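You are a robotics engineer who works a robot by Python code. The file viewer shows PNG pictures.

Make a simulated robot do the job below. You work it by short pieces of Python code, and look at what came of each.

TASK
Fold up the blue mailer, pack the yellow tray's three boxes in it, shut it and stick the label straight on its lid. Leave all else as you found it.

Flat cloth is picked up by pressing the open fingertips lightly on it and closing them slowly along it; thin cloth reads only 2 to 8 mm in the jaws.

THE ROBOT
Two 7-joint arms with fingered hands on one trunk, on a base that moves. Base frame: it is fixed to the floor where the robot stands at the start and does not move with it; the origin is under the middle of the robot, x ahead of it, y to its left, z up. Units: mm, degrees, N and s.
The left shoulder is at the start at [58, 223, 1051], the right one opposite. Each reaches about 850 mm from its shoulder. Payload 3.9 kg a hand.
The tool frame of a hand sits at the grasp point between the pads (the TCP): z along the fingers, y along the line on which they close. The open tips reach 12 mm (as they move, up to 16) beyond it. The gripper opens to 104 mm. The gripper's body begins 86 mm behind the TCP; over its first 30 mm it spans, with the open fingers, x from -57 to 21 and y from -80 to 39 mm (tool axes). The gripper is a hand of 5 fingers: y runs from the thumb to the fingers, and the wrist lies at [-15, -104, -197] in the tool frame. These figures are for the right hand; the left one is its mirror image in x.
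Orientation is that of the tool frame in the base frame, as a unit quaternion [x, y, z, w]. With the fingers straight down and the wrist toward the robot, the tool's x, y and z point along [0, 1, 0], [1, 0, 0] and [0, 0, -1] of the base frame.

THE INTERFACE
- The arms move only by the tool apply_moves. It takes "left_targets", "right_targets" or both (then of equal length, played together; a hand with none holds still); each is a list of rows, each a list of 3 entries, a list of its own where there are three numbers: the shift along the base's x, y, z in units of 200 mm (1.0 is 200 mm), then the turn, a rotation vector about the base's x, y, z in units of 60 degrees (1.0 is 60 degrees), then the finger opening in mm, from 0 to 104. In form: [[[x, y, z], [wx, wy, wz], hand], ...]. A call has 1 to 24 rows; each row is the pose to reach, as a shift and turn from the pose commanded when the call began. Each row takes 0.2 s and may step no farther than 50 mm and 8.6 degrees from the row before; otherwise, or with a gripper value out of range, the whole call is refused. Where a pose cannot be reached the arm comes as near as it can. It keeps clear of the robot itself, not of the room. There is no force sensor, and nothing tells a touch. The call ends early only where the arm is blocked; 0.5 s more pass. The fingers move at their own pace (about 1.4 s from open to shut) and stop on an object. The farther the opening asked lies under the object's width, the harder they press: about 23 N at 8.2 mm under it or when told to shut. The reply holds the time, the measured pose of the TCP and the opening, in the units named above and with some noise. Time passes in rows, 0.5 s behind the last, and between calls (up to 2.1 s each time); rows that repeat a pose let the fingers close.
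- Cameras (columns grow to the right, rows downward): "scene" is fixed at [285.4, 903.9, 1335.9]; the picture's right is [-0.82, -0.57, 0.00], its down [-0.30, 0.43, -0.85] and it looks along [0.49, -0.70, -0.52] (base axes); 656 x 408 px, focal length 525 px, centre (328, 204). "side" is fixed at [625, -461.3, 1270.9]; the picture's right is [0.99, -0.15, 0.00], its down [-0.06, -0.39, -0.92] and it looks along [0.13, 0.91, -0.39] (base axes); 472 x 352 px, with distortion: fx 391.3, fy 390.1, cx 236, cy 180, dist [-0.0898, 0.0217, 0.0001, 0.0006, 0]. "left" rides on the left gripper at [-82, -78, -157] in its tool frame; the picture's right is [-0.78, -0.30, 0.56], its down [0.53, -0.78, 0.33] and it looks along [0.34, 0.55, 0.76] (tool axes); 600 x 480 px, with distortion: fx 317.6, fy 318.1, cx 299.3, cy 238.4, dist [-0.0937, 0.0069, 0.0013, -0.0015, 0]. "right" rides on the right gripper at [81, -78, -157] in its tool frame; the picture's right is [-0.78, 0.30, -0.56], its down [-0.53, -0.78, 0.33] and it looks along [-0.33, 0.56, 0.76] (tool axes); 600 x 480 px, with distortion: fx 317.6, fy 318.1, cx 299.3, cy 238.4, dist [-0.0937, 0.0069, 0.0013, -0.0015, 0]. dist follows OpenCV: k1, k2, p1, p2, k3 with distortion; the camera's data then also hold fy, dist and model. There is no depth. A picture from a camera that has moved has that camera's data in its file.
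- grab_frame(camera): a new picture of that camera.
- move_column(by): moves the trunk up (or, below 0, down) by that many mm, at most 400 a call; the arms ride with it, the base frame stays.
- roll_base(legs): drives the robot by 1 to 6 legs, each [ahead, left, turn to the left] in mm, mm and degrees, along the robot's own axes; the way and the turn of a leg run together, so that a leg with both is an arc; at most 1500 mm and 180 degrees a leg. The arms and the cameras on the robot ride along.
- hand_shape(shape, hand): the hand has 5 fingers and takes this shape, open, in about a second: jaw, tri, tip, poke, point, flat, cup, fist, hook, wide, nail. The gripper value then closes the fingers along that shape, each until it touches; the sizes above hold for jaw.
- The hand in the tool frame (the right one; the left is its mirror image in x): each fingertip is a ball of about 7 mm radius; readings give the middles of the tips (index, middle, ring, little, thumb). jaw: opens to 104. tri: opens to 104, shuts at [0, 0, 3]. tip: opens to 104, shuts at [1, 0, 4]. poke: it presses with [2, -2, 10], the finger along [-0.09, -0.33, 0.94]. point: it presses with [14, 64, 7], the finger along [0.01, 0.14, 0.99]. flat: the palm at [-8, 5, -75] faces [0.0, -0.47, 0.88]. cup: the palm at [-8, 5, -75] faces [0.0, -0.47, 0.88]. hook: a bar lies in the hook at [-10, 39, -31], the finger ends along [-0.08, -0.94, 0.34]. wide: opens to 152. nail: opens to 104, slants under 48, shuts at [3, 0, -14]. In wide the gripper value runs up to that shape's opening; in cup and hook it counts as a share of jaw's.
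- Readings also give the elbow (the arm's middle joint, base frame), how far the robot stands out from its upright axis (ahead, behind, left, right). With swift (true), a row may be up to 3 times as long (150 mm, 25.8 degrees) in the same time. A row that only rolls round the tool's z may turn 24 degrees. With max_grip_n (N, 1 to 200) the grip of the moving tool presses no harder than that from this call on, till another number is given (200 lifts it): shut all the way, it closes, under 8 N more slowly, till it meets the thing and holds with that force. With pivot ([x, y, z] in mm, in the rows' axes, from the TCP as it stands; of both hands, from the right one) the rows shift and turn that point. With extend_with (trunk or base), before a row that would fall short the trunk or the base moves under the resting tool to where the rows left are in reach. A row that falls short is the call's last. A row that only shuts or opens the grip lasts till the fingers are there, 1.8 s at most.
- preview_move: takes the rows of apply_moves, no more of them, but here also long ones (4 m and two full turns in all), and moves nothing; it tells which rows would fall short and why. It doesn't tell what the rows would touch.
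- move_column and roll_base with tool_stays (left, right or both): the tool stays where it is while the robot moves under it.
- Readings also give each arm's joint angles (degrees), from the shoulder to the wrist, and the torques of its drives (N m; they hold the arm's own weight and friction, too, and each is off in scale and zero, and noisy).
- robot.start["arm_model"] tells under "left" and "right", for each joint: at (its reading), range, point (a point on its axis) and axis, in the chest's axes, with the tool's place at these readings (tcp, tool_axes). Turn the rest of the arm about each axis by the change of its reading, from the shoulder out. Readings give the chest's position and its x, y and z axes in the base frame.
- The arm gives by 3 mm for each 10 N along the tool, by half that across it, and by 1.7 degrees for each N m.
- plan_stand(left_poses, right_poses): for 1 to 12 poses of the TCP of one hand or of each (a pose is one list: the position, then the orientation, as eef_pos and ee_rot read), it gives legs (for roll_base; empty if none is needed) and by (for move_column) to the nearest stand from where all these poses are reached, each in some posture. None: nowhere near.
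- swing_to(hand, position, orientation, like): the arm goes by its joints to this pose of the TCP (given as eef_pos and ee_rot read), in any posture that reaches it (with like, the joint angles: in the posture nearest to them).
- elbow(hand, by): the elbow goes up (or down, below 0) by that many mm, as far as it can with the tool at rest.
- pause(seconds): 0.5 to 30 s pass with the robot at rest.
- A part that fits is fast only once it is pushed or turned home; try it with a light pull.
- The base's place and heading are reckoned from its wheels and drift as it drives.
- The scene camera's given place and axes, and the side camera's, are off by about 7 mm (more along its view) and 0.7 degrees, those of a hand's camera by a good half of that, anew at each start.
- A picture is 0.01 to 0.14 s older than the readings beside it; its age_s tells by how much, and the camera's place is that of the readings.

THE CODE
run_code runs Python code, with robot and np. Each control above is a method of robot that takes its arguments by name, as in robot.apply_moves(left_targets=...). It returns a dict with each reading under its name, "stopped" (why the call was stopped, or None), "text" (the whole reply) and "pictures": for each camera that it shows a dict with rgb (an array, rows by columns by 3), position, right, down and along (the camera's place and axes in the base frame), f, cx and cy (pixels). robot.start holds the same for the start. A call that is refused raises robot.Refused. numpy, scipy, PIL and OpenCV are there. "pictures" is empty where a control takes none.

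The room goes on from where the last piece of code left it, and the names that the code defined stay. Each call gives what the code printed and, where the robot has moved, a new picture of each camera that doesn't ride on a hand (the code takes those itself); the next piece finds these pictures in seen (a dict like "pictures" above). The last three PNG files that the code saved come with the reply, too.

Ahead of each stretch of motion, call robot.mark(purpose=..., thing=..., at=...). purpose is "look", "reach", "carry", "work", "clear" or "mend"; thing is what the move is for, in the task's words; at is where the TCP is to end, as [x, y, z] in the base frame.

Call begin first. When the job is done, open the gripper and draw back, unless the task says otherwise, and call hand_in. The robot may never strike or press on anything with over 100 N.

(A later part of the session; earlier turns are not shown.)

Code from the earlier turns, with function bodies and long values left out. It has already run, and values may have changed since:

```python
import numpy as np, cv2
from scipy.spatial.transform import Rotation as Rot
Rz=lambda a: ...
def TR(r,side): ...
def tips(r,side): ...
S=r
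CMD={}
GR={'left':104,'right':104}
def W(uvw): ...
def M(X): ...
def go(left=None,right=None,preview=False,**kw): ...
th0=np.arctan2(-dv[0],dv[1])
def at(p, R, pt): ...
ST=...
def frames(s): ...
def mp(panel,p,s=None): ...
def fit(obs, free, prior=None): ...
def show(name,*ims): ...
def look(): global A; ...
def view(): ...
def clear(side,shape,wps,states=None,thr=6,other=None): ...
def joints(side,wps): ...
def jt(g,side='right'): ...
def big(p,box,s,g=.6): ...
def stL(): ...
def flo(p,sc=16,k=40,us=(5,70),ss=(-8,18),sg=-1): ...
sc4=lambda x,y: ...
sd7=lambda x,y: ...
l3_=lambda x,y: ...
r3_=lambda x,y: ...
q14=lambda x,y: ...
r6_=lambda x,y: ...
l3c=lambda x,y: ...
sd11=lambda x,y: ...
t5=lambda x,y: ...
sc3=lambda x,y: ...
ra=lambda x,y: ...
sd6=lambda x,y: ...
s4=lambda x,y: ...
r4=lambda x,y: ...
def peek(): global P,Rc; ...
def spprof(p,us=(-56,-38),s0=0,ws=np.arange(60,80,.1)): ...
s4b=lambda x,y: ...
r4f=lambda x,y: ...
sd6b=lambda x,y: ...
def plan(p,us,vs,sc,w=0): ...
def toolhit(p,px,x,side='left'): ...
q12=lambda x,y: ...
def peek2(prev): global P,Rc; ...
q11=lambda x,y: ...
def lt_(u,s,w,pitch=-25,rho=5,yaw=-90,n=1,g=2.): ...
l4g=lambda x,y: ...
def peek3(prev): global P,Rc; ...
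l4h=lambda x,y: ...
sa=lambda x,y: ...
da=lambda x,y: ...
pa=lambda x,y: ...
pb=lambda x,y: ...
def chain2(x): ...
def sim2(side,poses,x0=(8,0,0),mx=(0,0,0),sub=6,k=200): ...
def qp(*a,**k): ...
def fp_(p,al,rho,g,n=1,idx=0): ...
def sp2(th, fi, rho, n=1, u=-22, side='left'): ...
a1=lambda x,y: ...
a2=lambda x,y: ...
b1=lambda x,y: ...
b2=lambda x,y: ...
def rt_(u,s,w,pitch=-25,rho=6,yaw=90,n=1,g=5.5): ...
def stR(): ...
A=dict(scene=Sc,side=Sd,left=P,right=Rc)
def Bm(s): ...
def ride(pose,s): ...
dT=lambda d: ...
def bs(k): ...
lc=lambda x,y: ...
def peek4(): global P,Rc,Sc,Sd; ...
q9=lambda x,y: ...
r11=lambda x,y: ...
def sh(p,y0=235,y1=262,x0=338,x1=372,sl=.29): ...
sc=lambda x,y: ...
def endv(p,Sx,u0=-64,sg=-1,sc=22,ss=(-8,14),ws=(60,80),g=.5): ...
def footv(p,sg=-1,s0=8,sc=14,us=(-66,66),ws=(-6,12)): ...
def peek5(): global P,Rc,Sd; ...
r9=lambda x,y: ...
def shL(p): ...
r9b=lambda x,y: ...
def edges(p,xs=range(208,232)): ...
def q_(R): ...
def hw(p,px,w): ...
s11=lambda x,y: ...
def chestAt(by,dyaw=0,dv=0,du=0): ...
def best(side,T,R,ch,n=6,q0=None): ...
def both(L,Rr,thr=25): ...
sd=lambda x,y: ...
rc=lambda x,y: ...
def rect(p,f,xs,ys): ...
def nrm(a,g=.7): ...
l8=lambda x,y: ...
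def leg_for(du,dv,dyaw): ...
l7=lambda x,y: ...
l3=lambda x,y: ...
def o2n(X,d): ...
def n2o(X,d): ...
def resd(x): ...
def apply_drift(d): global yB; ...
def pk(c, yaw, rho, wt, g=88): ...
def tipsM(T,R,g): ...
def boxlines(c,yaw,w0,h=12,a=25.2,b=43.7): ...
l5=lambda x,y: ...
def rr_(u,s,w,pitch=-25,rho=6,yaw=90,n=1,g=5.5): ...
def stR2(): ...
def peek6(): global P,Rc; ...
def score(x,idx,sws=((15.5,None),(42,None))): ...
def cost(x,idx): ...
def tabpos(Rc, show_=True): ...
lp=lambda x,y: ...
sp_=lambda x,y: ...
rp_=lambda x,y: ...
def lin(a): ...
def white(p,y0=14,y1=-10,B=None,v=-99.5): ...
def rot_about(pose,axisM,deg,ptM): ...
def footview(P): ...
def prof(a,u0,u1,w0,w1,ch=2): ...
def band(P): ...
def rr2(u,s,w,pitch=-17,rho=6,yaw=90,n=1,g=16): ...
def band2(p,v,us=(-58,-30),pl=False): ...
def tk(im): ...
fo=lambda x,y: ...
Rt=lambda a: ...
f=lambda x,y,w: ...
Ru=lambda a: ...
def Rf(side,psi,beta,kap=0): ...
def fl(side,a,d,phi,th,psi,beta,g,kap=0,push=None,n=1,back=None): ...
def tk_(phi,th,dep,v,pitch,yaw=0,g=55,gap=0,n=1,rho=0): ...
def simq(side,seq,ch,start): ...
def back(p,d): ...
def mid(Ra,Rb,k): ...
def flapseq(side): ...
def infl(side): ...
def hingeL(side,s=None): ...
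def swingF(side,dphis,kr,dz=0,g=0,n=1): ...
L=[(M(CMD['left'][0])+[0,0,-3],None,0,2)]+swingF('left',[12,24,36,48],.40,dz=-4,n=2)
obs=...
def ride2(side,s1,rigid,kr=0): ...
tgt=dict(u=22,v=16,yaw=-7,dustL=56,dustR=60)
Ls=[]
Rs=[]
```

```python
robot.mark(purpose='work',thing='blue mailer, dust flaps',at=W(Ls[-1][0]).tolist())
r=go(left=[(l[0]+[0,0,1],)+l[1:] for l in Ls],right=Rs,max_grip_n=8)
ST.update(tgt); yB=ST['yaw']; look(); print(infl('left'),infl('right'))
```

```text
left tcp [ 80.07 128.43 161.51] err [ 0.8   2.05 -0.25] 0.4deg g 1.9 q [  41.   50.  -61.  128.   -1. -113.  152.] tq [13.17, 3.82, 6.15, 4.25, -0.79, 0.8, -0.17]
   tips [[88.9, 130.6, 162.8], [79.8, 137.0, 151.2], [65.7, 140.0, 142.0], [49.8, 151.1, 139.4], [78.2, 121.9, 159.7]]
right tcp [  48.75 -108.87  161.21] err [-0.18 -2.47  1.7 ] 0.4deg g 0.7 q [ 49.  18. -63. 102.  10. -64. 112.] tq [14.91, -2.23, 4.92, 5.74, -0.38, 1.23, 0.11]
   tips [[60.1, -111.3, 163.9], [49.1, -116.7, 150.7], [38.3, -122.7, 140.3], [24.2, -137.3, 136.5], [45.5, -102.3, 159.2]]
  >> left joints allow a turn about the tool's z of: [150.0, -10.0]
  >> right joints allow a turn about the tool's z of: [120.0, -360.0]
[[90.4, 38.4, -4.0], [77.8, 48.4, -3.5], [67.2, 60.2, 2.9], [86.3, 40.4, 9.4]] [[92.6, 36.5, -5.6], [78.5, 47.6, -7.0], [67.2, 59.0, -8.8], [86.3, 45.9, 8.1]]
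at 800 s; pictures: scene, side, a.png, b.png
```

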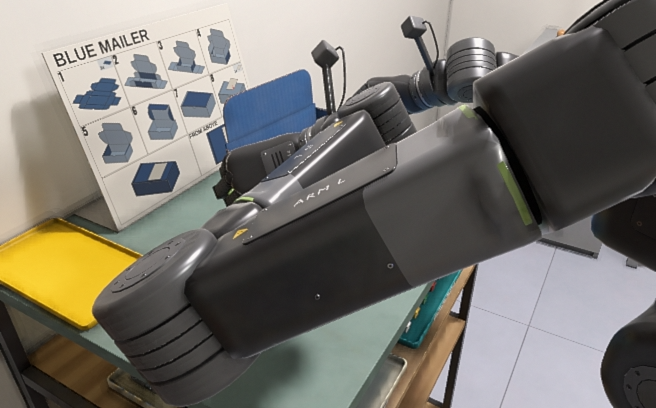

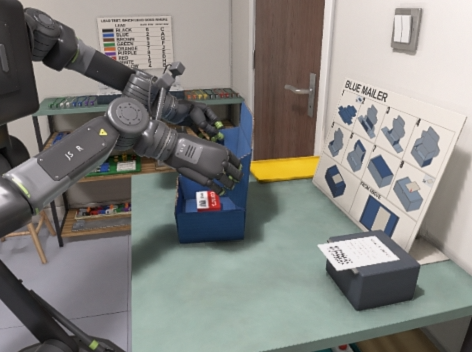

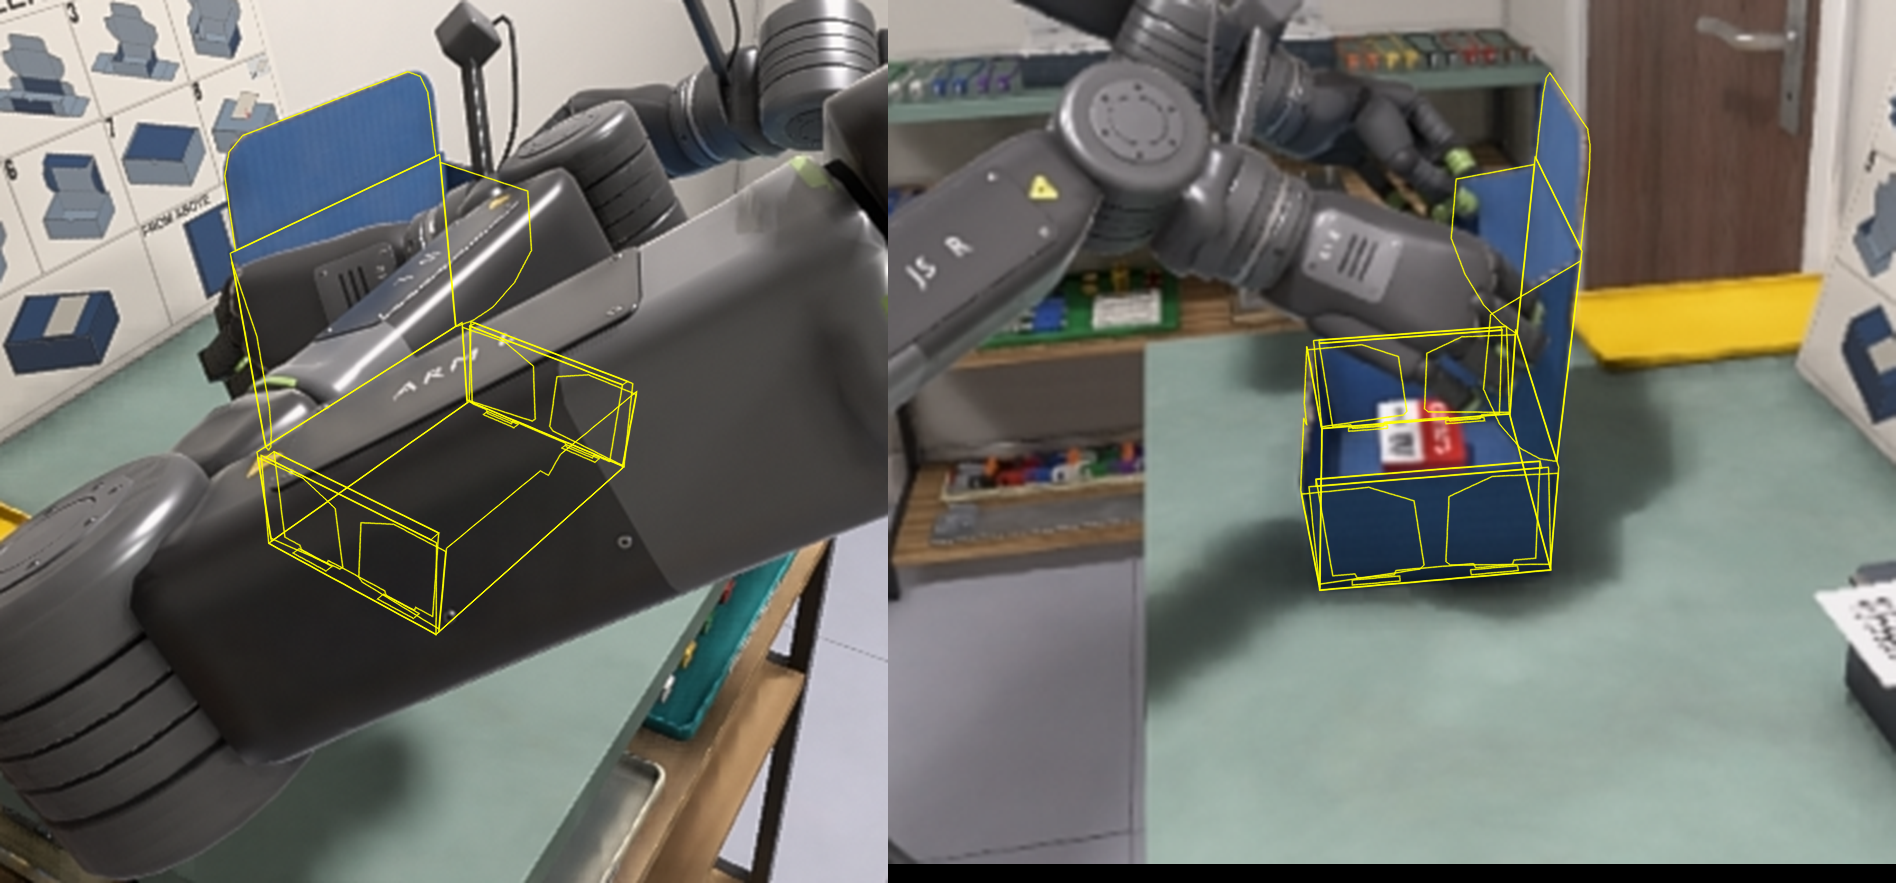

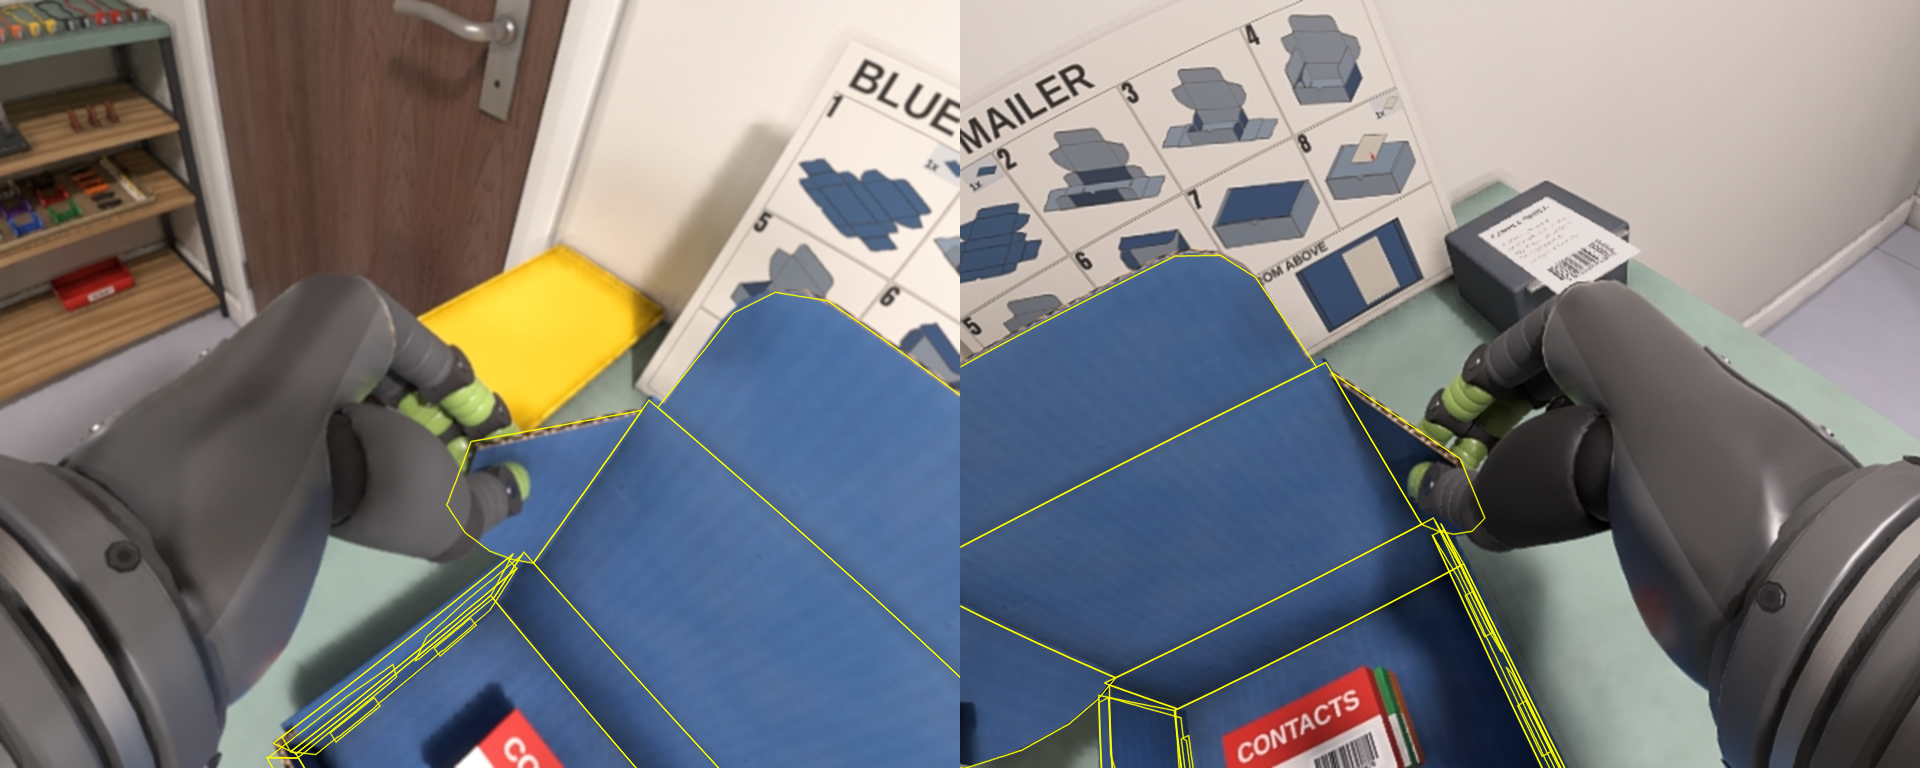

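```python
def hang(side):
    R=(Rz(th0)@Rz(np.radians(ST['yaw']))).T@CMD[side][1]; sg=1 if side=='left' else -1
    return np.degrees([np.arctan2(sg*R[1,1],R[0,1]),np.arcsin(-R[2,2]),np.arcsin(R[2,1])]).round(1)
print(hang('left'),hang('right'))
def pushseq(side,ph0,ps0,ps1,a,d):
    o=[];st_=[]; R0=CMD[side][1]; off=(M(CMD[side][0])-M(TR(S,side)[0]))
    R1=Rf(side,ps1,36); sg=1 if side=='left' else -1; k='dustL' if sg>0 else 'dustR'
    for kk,g in ((.10,12),(.28,24),(.48,36),(.68,48),(.86,56),(1,56)):
        ph=ph0+(96-ph0)*kk; s=dict(ST,**{k:ph}); R=mid(R0,R1,kk)
        o.append((at(mp(k,(135.5+a,sg*(97+d),-1-7.2),s),R,jt(g,side)[0])+off,R,g,1)); st_.append({'dustL':ph,'dustR':ph})
    for th in (12,26,40,52):
        s=dict(ST,**{k:96,'lid':th,'tilt':0.5}); R=Rf(side,ps1,36,kap=th*.05)
        o.append((at(mp(k,(135.5+a,sg*(97+d),-1-7.2),s),R,jt(56,side)[0])+off,R,56,2)); st_.append({'dustL':96,'dustR':96,'lid':th,'end':1})
    return o,st_
sl,stl=pushseq('left',56,72,52,90.4,38.4); sr,str_=pushseq('right',60,39,50,92,36.5)
clear('left','jaw',sl,stl,8); clear('right','jaw',sr,str_,8); both(sl,sr); go(left=sl,right=sr,preview=True)
```

```text
[67.  43.   3.3] [41.3 40.   0. ]
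0 wp 0 {'dustL': (-2.9, 'i2')}
1 wp 1 {'dustL': (-3.0, 'i2')}
2 wp 2 {'dustL': (-3.0, 'i2')}
3 wp 3 {'dustL': (-3.0, 'i2')}
4 wp 4 {'dustL': (-2.9, 'i2')}
5 wp 5 {'dustL': (-2.9, 'i2')}
6 wp 6 {'dustL': (-4.2, 'i2')}
7 wp 6 {'dustL': (-3.1, 'i2')}
8 wp 7 {'dustL': (-4.3, 'i2')}
9 wp 7 {'dustL': (-3.1, 'i2')}
10 wp 8 {'dustL': (-4.3, 'i2')}
11 wp 8 {'dustL': (-3.1, 'i2')}
12 wp 9 {'dustL': (-4.1, 'i2')}
13 wp 9 {'earLF': (6.2, 'r2'), 'outL': (0.8, 'r2'), 'spL': (0.7, 'r2'), 'inL': (7.8, 'r2'), 'dustL': (-3.1, 'i2')}
0 wp 0 {'dustR': (-4.0, 'i2')}
1 wp 1 {'dustR': (-3.1, 'i2')}
2 wp 2 {'dustR': (-3.2, 'i2')}
3 wp 3 {'dustR': (-3.2, 'i2')}
4 wp 4 {'dustR': (-3.3, 'i2')}
5 wp 5 {'dustR': (-3.3, 'i2')}
6 wp 6 {'dustR': (-4.6, 'i2')}
7 wp 6 {'dustR': (-3.5, 'i2')}
8 wp 7 {'dustR': (-4.6, 'i2')}
9 wp 7 {'dustR': (-3.4, 'i2')}
10 wp 8 {'dustR': (-4.5, 'i2')}
11 wp 8 {'dustR': (-3.3, 'i2')}
12 wp 9 {'dustR': (-4.3, 'i2')}
13 wp 9 {'earRF': (7.2, 'r2'), 'outR': (1.7, 'r2'), 'spR': (1.6, 'r2'), 'dustR': (-3.3, 'i2')}
[(124, 'cam', 'cam'), (113, 'cam', 'cam'), (102, 'cam', 'cam'), (91, 'cam', 'cam'), (84, 'cam', 'cam'), (78, 't2', 't2'), (78, 't2', 't2'), (78, 't2', 't2'), (78, 't2', 't2'), (78, 't2', 't2'), (78, 't2', 't2'), (78, 't2', 't2'), (78, 't2', 't2'), (78, 't2', 't2')]
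14 rows: every row is in reach
left fingertips at the last pose, as now bent (base frame): [[652.0, 419.0, 923.0], [646.0, 425.0, 909.0], [634.0, 430.0, 898.0], [620.0, 443.0, 892.0], [640.0, 411.0, 920.0]]
right fingertips at the last pose, as now bent (base frame): [[648.0, 264.0, 923.0], [638.0, 259.0, 909.0], [628.0, 254.0, 898.0], [614.0, 241.0, 891.0], [635.0, 274.0, 918.0]]
at 800 s; pictures: scene, side
```

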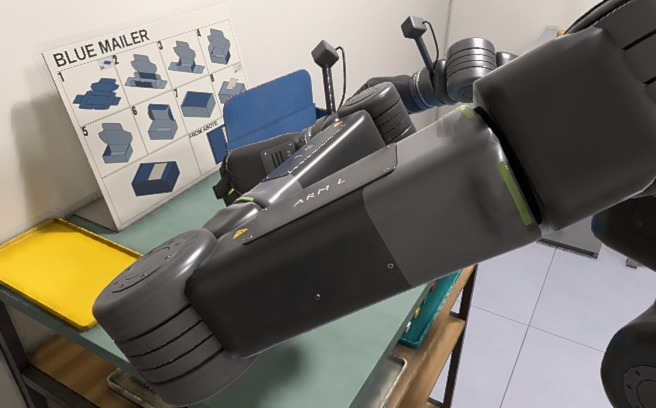

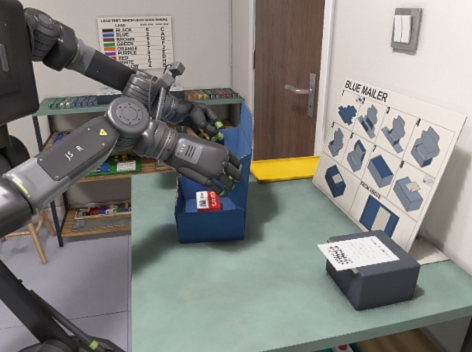

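```python
robot.mark(purpose='work',thing='blue mailer, dust flaps',at=W(sl[5][0]).tolist())
r=go(left=sl[:6],right=sr[:6])
ST.update(dustL=96,dustR=96); look(); print(infl('left'),infl('right'))
```

```text
left tcp [ 46.47  88.75 162.91] err [0.15 0.57 1.72] 0.4deg g 56.9 q [ 36.  54. -64. 135.  -7. -99. 154.] tq [10.54, 5.09, 5.5, 3.8, -0.7, 0.47, -0.24]
   tips [[78.5, 113.3, 165.2], [69.4, 116.7, 151.6], [60.1, 124.7, 141.0], [48.4, 138.6, 136.0], [22.8, 60.8, 161.4]]
right tcp [ 27.91 -62.72 161.41] err [-1.62 -0.37  1.67] 0.1deg g 58.3 q [ 42.  12. -65. 106.  -6. -74. 123.] tq [13.26, -2.0, 3.83, 6.22, -0.69, 0.85, -0.05]
   tips [[56.6, -94.7, 164.3], [44.5, -95.7, 151.1], [33.8, -100.9, 139.8], [19.6, -112.5, 134.9], [10.7, -31.3, 159.4]]
  >> left joints allow a turn about the tool's z of: [150.0, -50.0]
  >> right joints allow a turn about the tool's z of: [80.0, -360.0]
[[92.0, 36.4, -10.0], [77.6, 44.2, -13.1], [66.0, 52.6, -20.8], [83.7, 90.6, 43.5]] [[92.4, 32.9, -10.4], [78.1, 43.0, -14.0], [65.9, 51.1, -21.4], [82.1, 91.0, 41.1]]
at 802 s; pictures: scene, side, a.png, b.png
```

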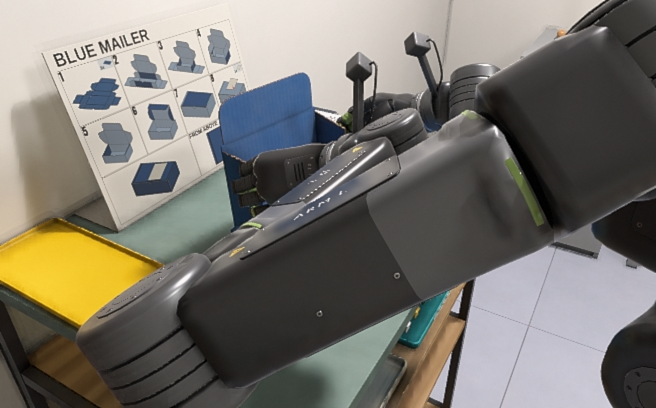

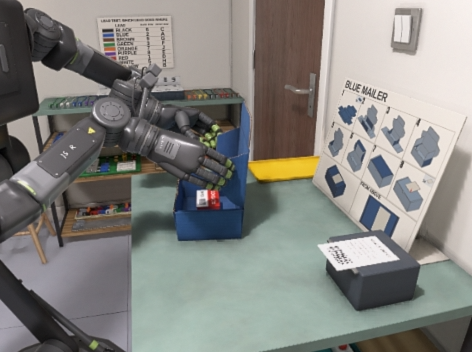

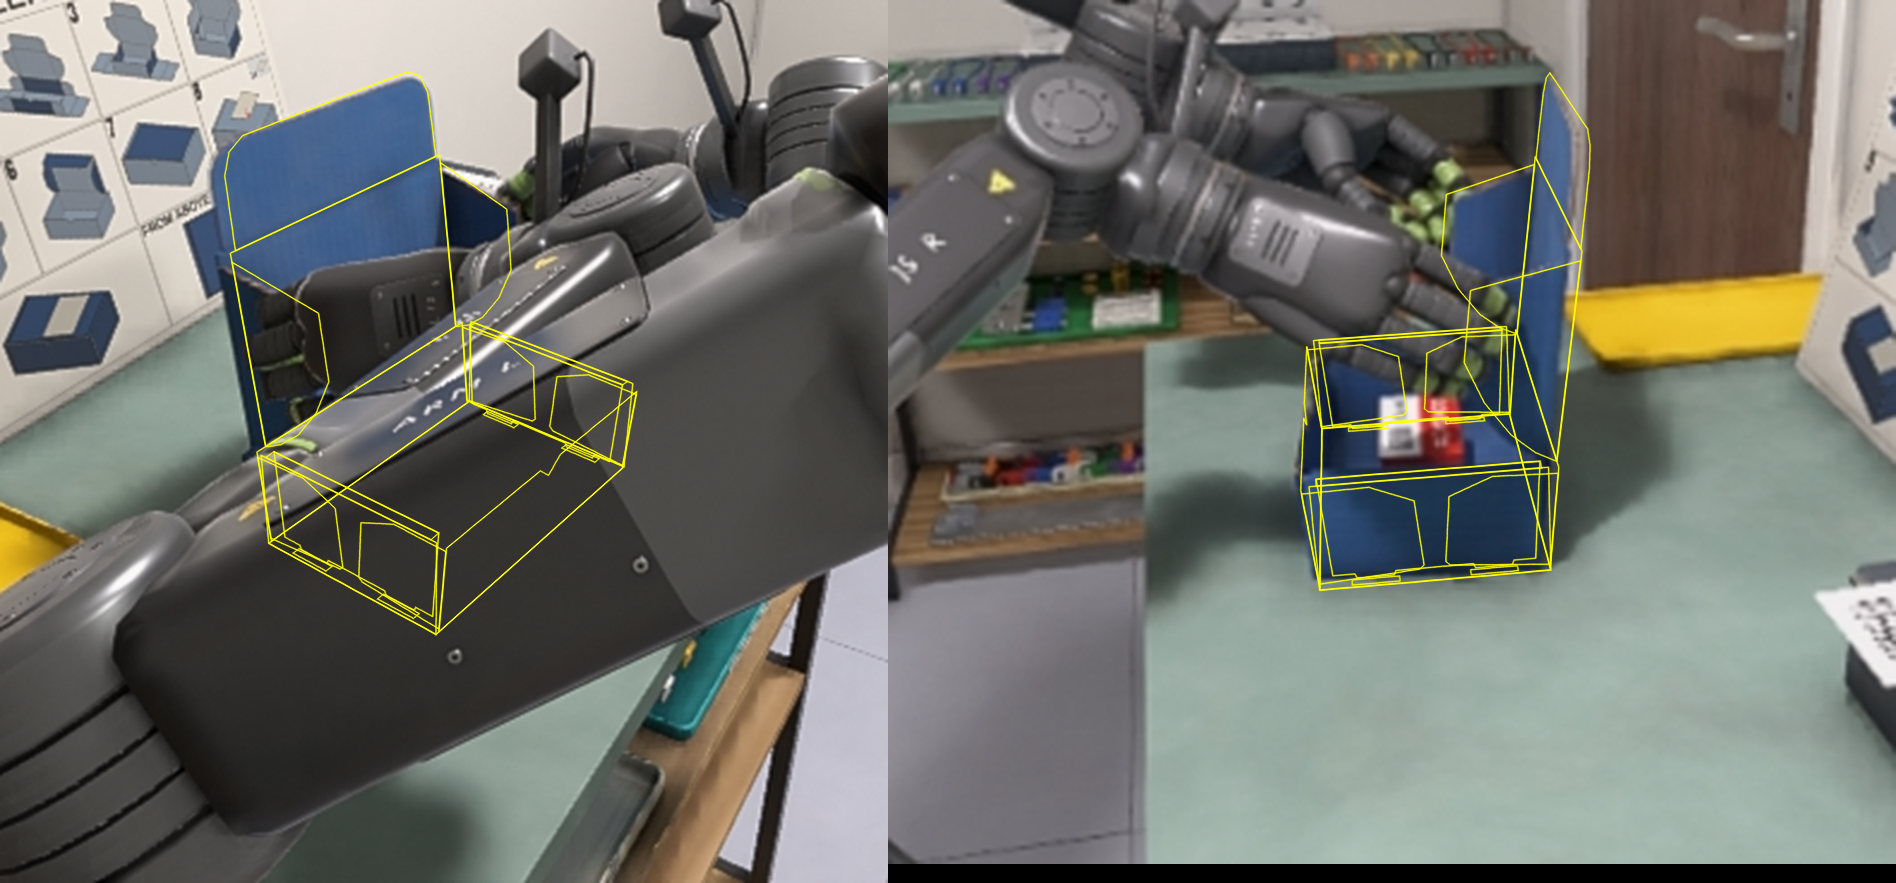

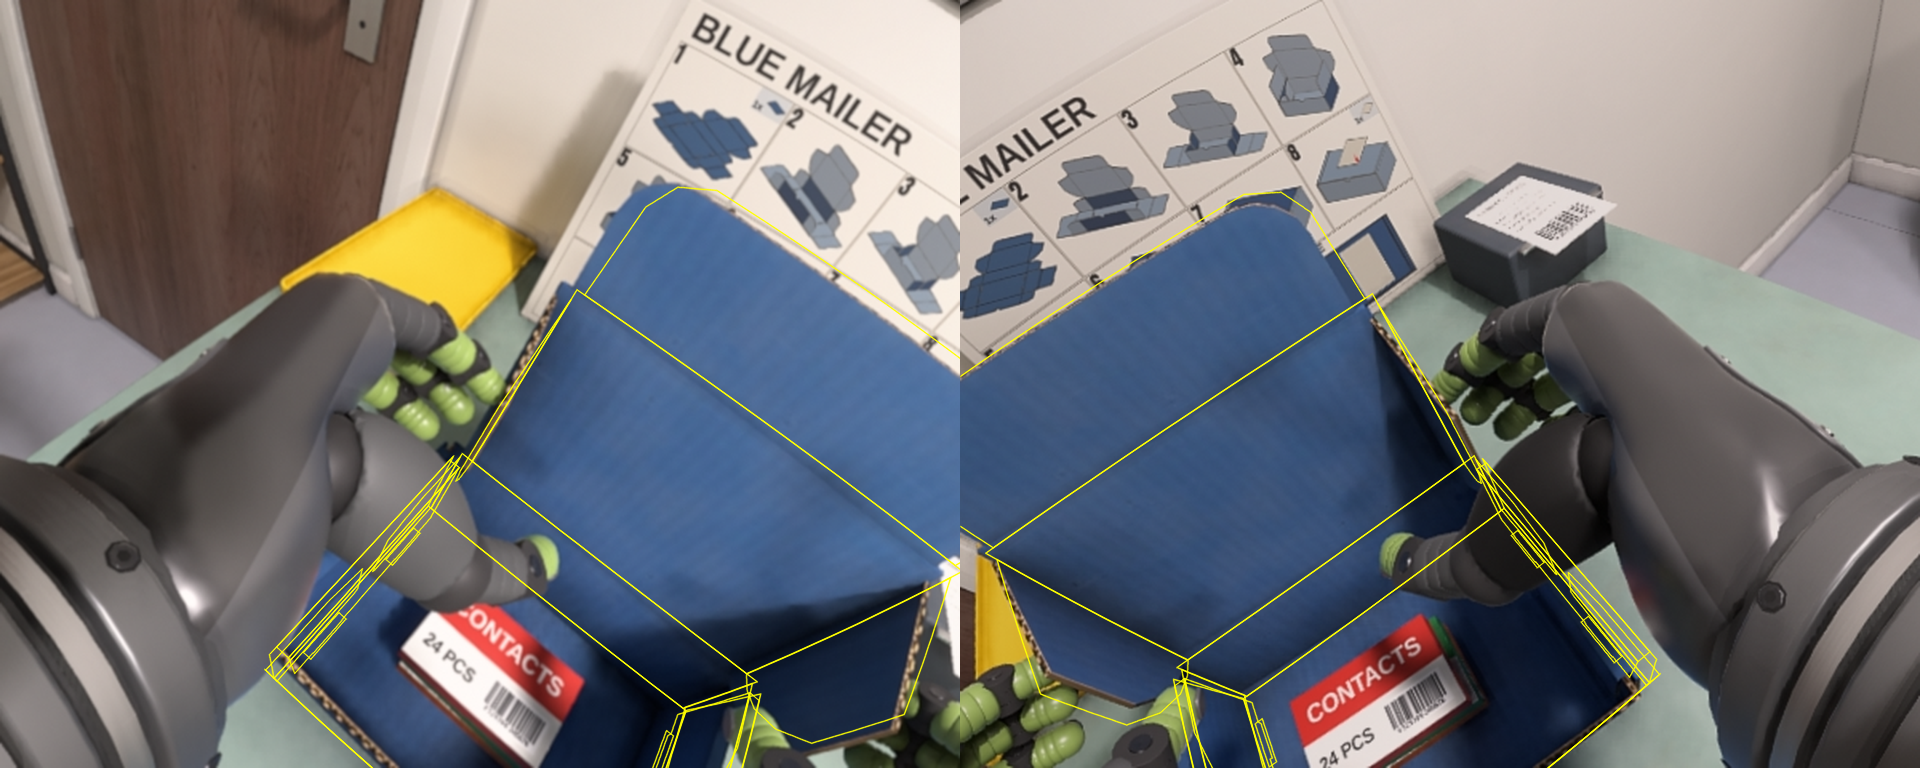

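```python
obs=[(A['left'],b1(560,282),'lid',(264,97,-1)),(A['left'],b1(940,571),'lid',(264,-97,-1)),(A['left'],b1(897,731),'dustR',(236,-155.3,0)),(A['left'],b1(283,670),'front',(-134,104.5,-1)),
     (A['right'],b2(1368,309),'lid',(264,-97,-1)),(A['right'],b2(1050,678),'dustL',(236,155.3,0)),(A['right'],b2(1132,706),'dustL',(192.7,155.3,0)),(A['right'],b2(1634,690),'front',(-134,-104.5,-1)),
     (A['side'],a2(1314-5,579),'base',(-68,-107,-2)),(A['side'],a2(1545-5,559),'base',(68,-107,-2))]
fit(obs,['u','v','yaw','tilt','roll','lid','dustL','dustR']); yB=ST['yaw']; view()
print(infl('left'),infl('right'))
```

```text
{'u': 25.1, 'v': 26.5, 'yaw': -8.9, 'tilt': -1.6, 'roll': 1.0, 'lid': 3.1, 'dustL': 104.9, 'dustR': 82.9} res [[5.5, -0.1], [0.8, -0.6], [0.5, -0.8], [-15.7, -23.9], [-0.6, 0.4], [1.5, 0.9], [0.8, 1.6], [1.8, -0.2], [2.0, -0.5], [1.4, 3.6]]
[[95.5, 41.7, -9.9], [81.3, 49.6, -13.8], [69.9, 57.4, -22.3], [89.7, 102.3, 36.7]] [[98.8, 34.3, -9.8], [85.0, 45.5, -11.6], [73.1, 55.2, -17.3], [89.4, 81.7, 51.9]]
at 802 s; pictures: a.png, b.png
```

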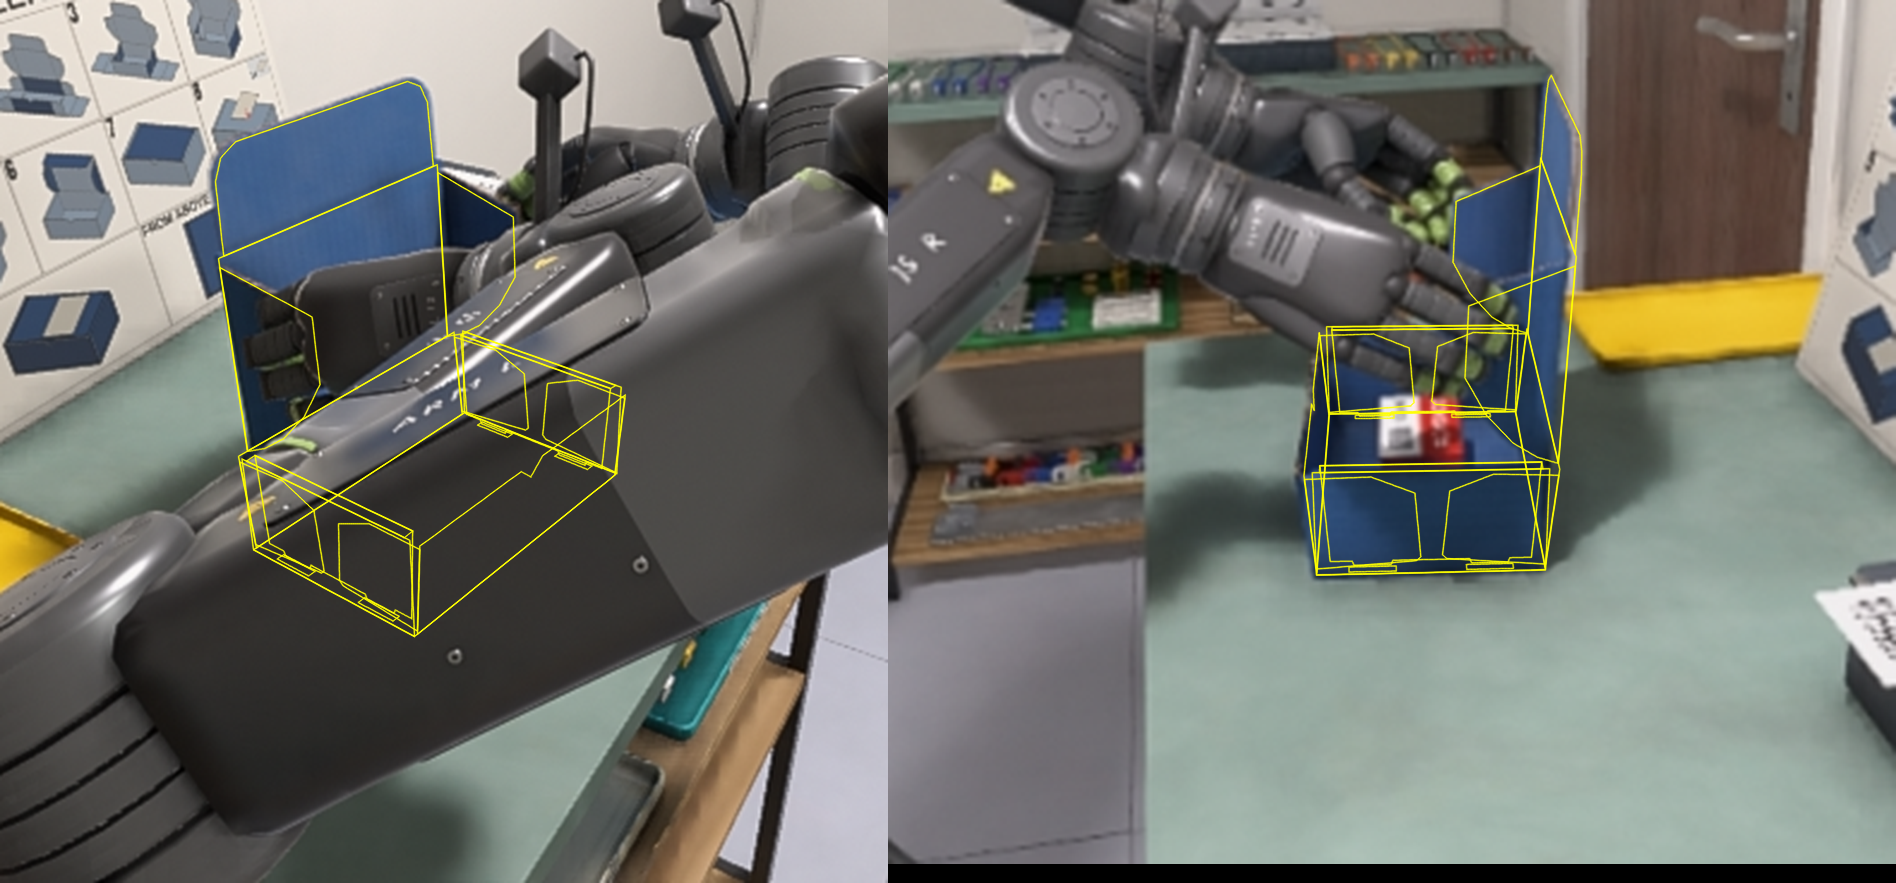

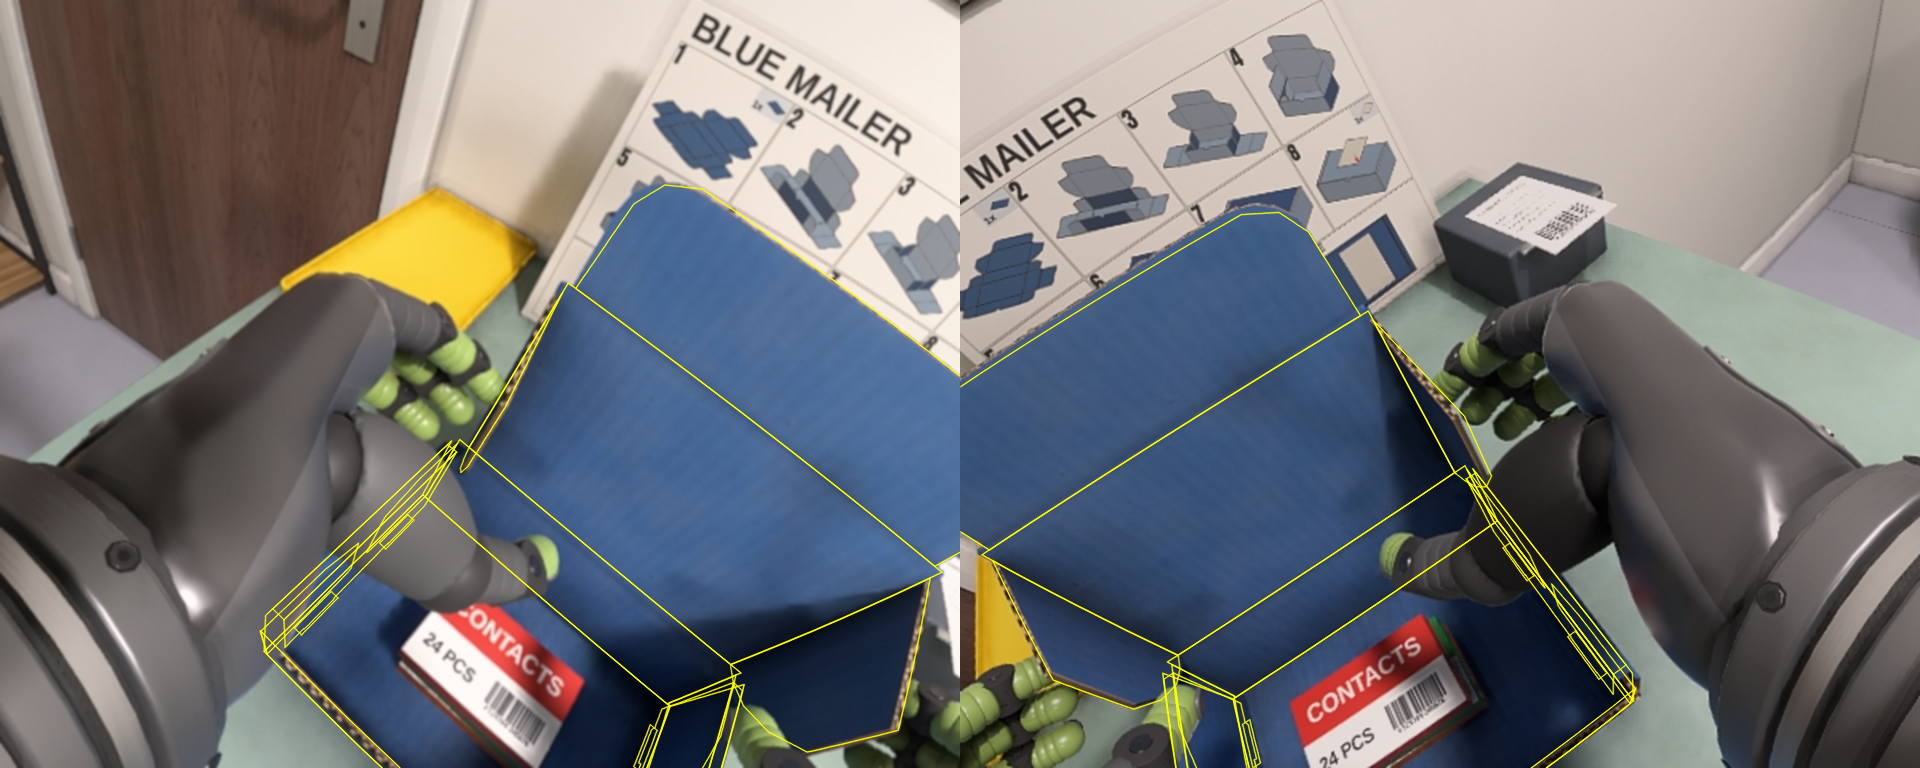

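```python
ST.update(tilt=0,roll=0,w=0); obs.pop(3)
fit(obs,['u','v','yaw','lid','dustL','dustR']); yB=ST['yaw']; print(infl('left'),infl('right'))
def lidseq(side,ths,phis,kap=.05,n=2,**kw):
    k='dustL' if side=='left' else 'dustR'; F0=frames(ST)[k]; X=M(tips(S,side))[0]; loc=np.linalg.inv(F0)@np.r_[X,1]
    t0=np.array(S[side+'_fingertips'][0]); off=M(CMD[side][0])-M(TR(S,side)[0]); o=[]; ax=Rz(th0+np.radians(ST['yaw']))@np.array([0,-1.,0])
    for th,ph in zip(ths,phis):
        s=dict(ST,lid=th,**{k:ph},**kw); R=Rot.from_rotvec(ax*np.radians(kap*(th-ST['lid']))).as_matrix()@CMD[side][1]
        o.append((at((frames(s)[k]@loc)[:3],R,t0)+off,R,GR[side],n))
    return o
ths=[7,18,30,42,52]
sl=lidseq('left',ths,[ST['dustL']]*5); sr=lidseq('right',ths,[ST['dustR']+5]+[ST['dustR']+8]*4)
sts=[dict(lid=t,dustR=91,end=1) for t in ths]
clear('left','jaw',sl,sts,8); clear('right','jaw',sr,sts,8); both(sl,sr); go(left=sl,right=sr,preview=True)
```

```text
{'u': 27.9, 'v': 25.7, 'yaw': -9.8, 'lid': 2.7, 'dustL': 106.0, 'dustR': 83.6} res [[3.4, -1.6], [3.8, -0.8], [0.0, -0.0], [-3.2, 0.0], [1.1, 1.7], [0.9, 0.5], [0.1, 2.2], [2.7, -0.4], [2.1, 2.6]]
[[96.2, 42.3, -8.9], [82.2, 50.4, -13.2], [71.1, 58.4, -22.0], [90.4, 103.2, 37.3]] [[95.8, 31.5, -12.3], [82.2, 42.9, -14.1], [70.4, 52.7, -19.9], [88.5, 80.7, 48.2]]
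0 wp 0 {'dustL': (-4.5, 'i2')}
1 wp 0 {'dustL': (-3.5, 'i2')}
2 wp 1 {'dustL': (-6.1, 'i2')}
3 wp 1 {'dustL': (-3.5, 'i2')}
4 wp 2 {'dustL': (-6.3, 'i2')}
5 wp 2 {'dustL': (-3.4, 'i2')}
6 wp 3 {'dustL': (-6.3, 'i2')}
7 wp 3 {'dustL': (-3.4, 'i2')}
8 wp 4 {'outL': (4.4, 'l2'), 'spL': (4.2, 'l2'), 'inL': (5.8, 'r2'), 'dustL': (-5.8, 'i2')}
9 wp 4 {'earLF': (2.3, 'r2'), 'outL': (-1.2, 'r2'), 'spL': (-4.2, 'r2'), 'inL': (-1.6, 'r2'), 'dustL': (-3.4, 'i2')}
0 wp 0 {'dustR': (1.1, 'i2')}
1 wp 0 {'dustR': (-0.2, 'i2')}
2 wp 1 {'dustR': (-1.2, 'i2')}
3 wp 1 {'dustR': (-1.8, 'i2')}
4 wp 2 {'dustR': (-2.0, 'i2')}
5 wp 2 {'dustR': (-1.8, 'i2')}
6 wp 3 {'dustR': (-2.0, 'i2')}
7 wp 3 {'dustR': (-1.8, 'i2')}
8 wp 4 {'dustR': (-2.0, 'i2')}
9 wp 4 {'dustR': (-1.8, 'i2')}
[(77, 't2', 't2'), (75, 't2', 't2'), (74, 't2', 't2'), (74, 't2', 't2'), (74, 't2', 't2'), (74, 't2', 't2'), (74, 't2', 't2'), (74, 't2', 't2'), (74, 't2', 't2'), (74, 't2', 't2')]
10 rows: every row is in reach
left fingertips at the last pose, as now bent (base frame): [[672.0, 442.0, 922.0], [665.0, 449.0, 908.0], [656.0, 457.0, 897.0], [644.0, 472.0, 892.0], [623.0, 391.0, 917.0]]
right fingertips at the last pose, as now bent (base frame): [[663.0, 251.0, 929.0], [655.0, 244.0, 916.0], [645.0, 236.0, 905.0], [633.0, 223.0, 900.0], [615.0, 304.0, 924.0]]
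at 802 s; pictures: scene, side
```

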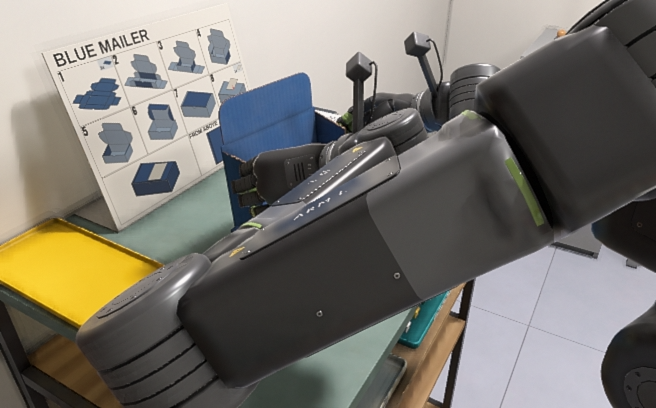

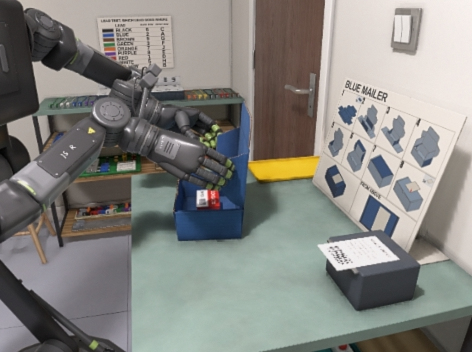

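```python
robot.mark(purpose='work',thing='blue mailer, lid',at=W(sl[2][0]).tolist())
r=go(left=sl[:3],right=sr[:3])
ST.update(lid=30,dustR=91); look(); print(infl('left'),infl('right'))
```

```text
left tcp [  5.35  96.17 132.61] err [-1.1   1.14  1.17] 0.4deg g 55.5 q [  25.   52.  -64.  137.  -20. -100.  155.] tq [8.66, 5.14, 4.47, 4.26, -0.89, 0.15, -0.24]
   tips [[34.1, 115.8, 135.5], [28.0, 123.2, 122.0], [19.5, 132.1, 110.9], [8.2, 147.0, 105.2], [-18.2, 68.1, 130.6]]
right tcp [-13.49 -50.35 136.61] err [-1.04  0.34  1.05] 0.3deg g 57.1 q [ 37.  14. -69. 112. -13. -76. 126.] tq [10.71, -0.87, 3.35, 6.21, -0.91, 0.63, 0.08]
   tips [[11.2, -76.0, 139.3], [3.6, -81.0, 126.3], [-7.2, -88.6, 115.2], [-21.5, -101.3, 109.6], [-30.5, -18.9, 134.2]]
  >> left joints allow a turn about the tool's z of: [150.0, -60.0]
  >> right joints allow a turn about the tool's z of: [70.0, -80.0]
[[96.9, 47.3, -5.1], [87.7, 57.3, -14.5], [81.8, 68.4, -25.2], [110.7, 102.6, 37.1]] [[96.2, 36.3, -5.7], [87.2, 47.7, -12.1], [81.0, 60.8, -21.6], [112.8, 85.5, 42.7]]
at 805 s; pictures: scene, side, a.png, b.png
```

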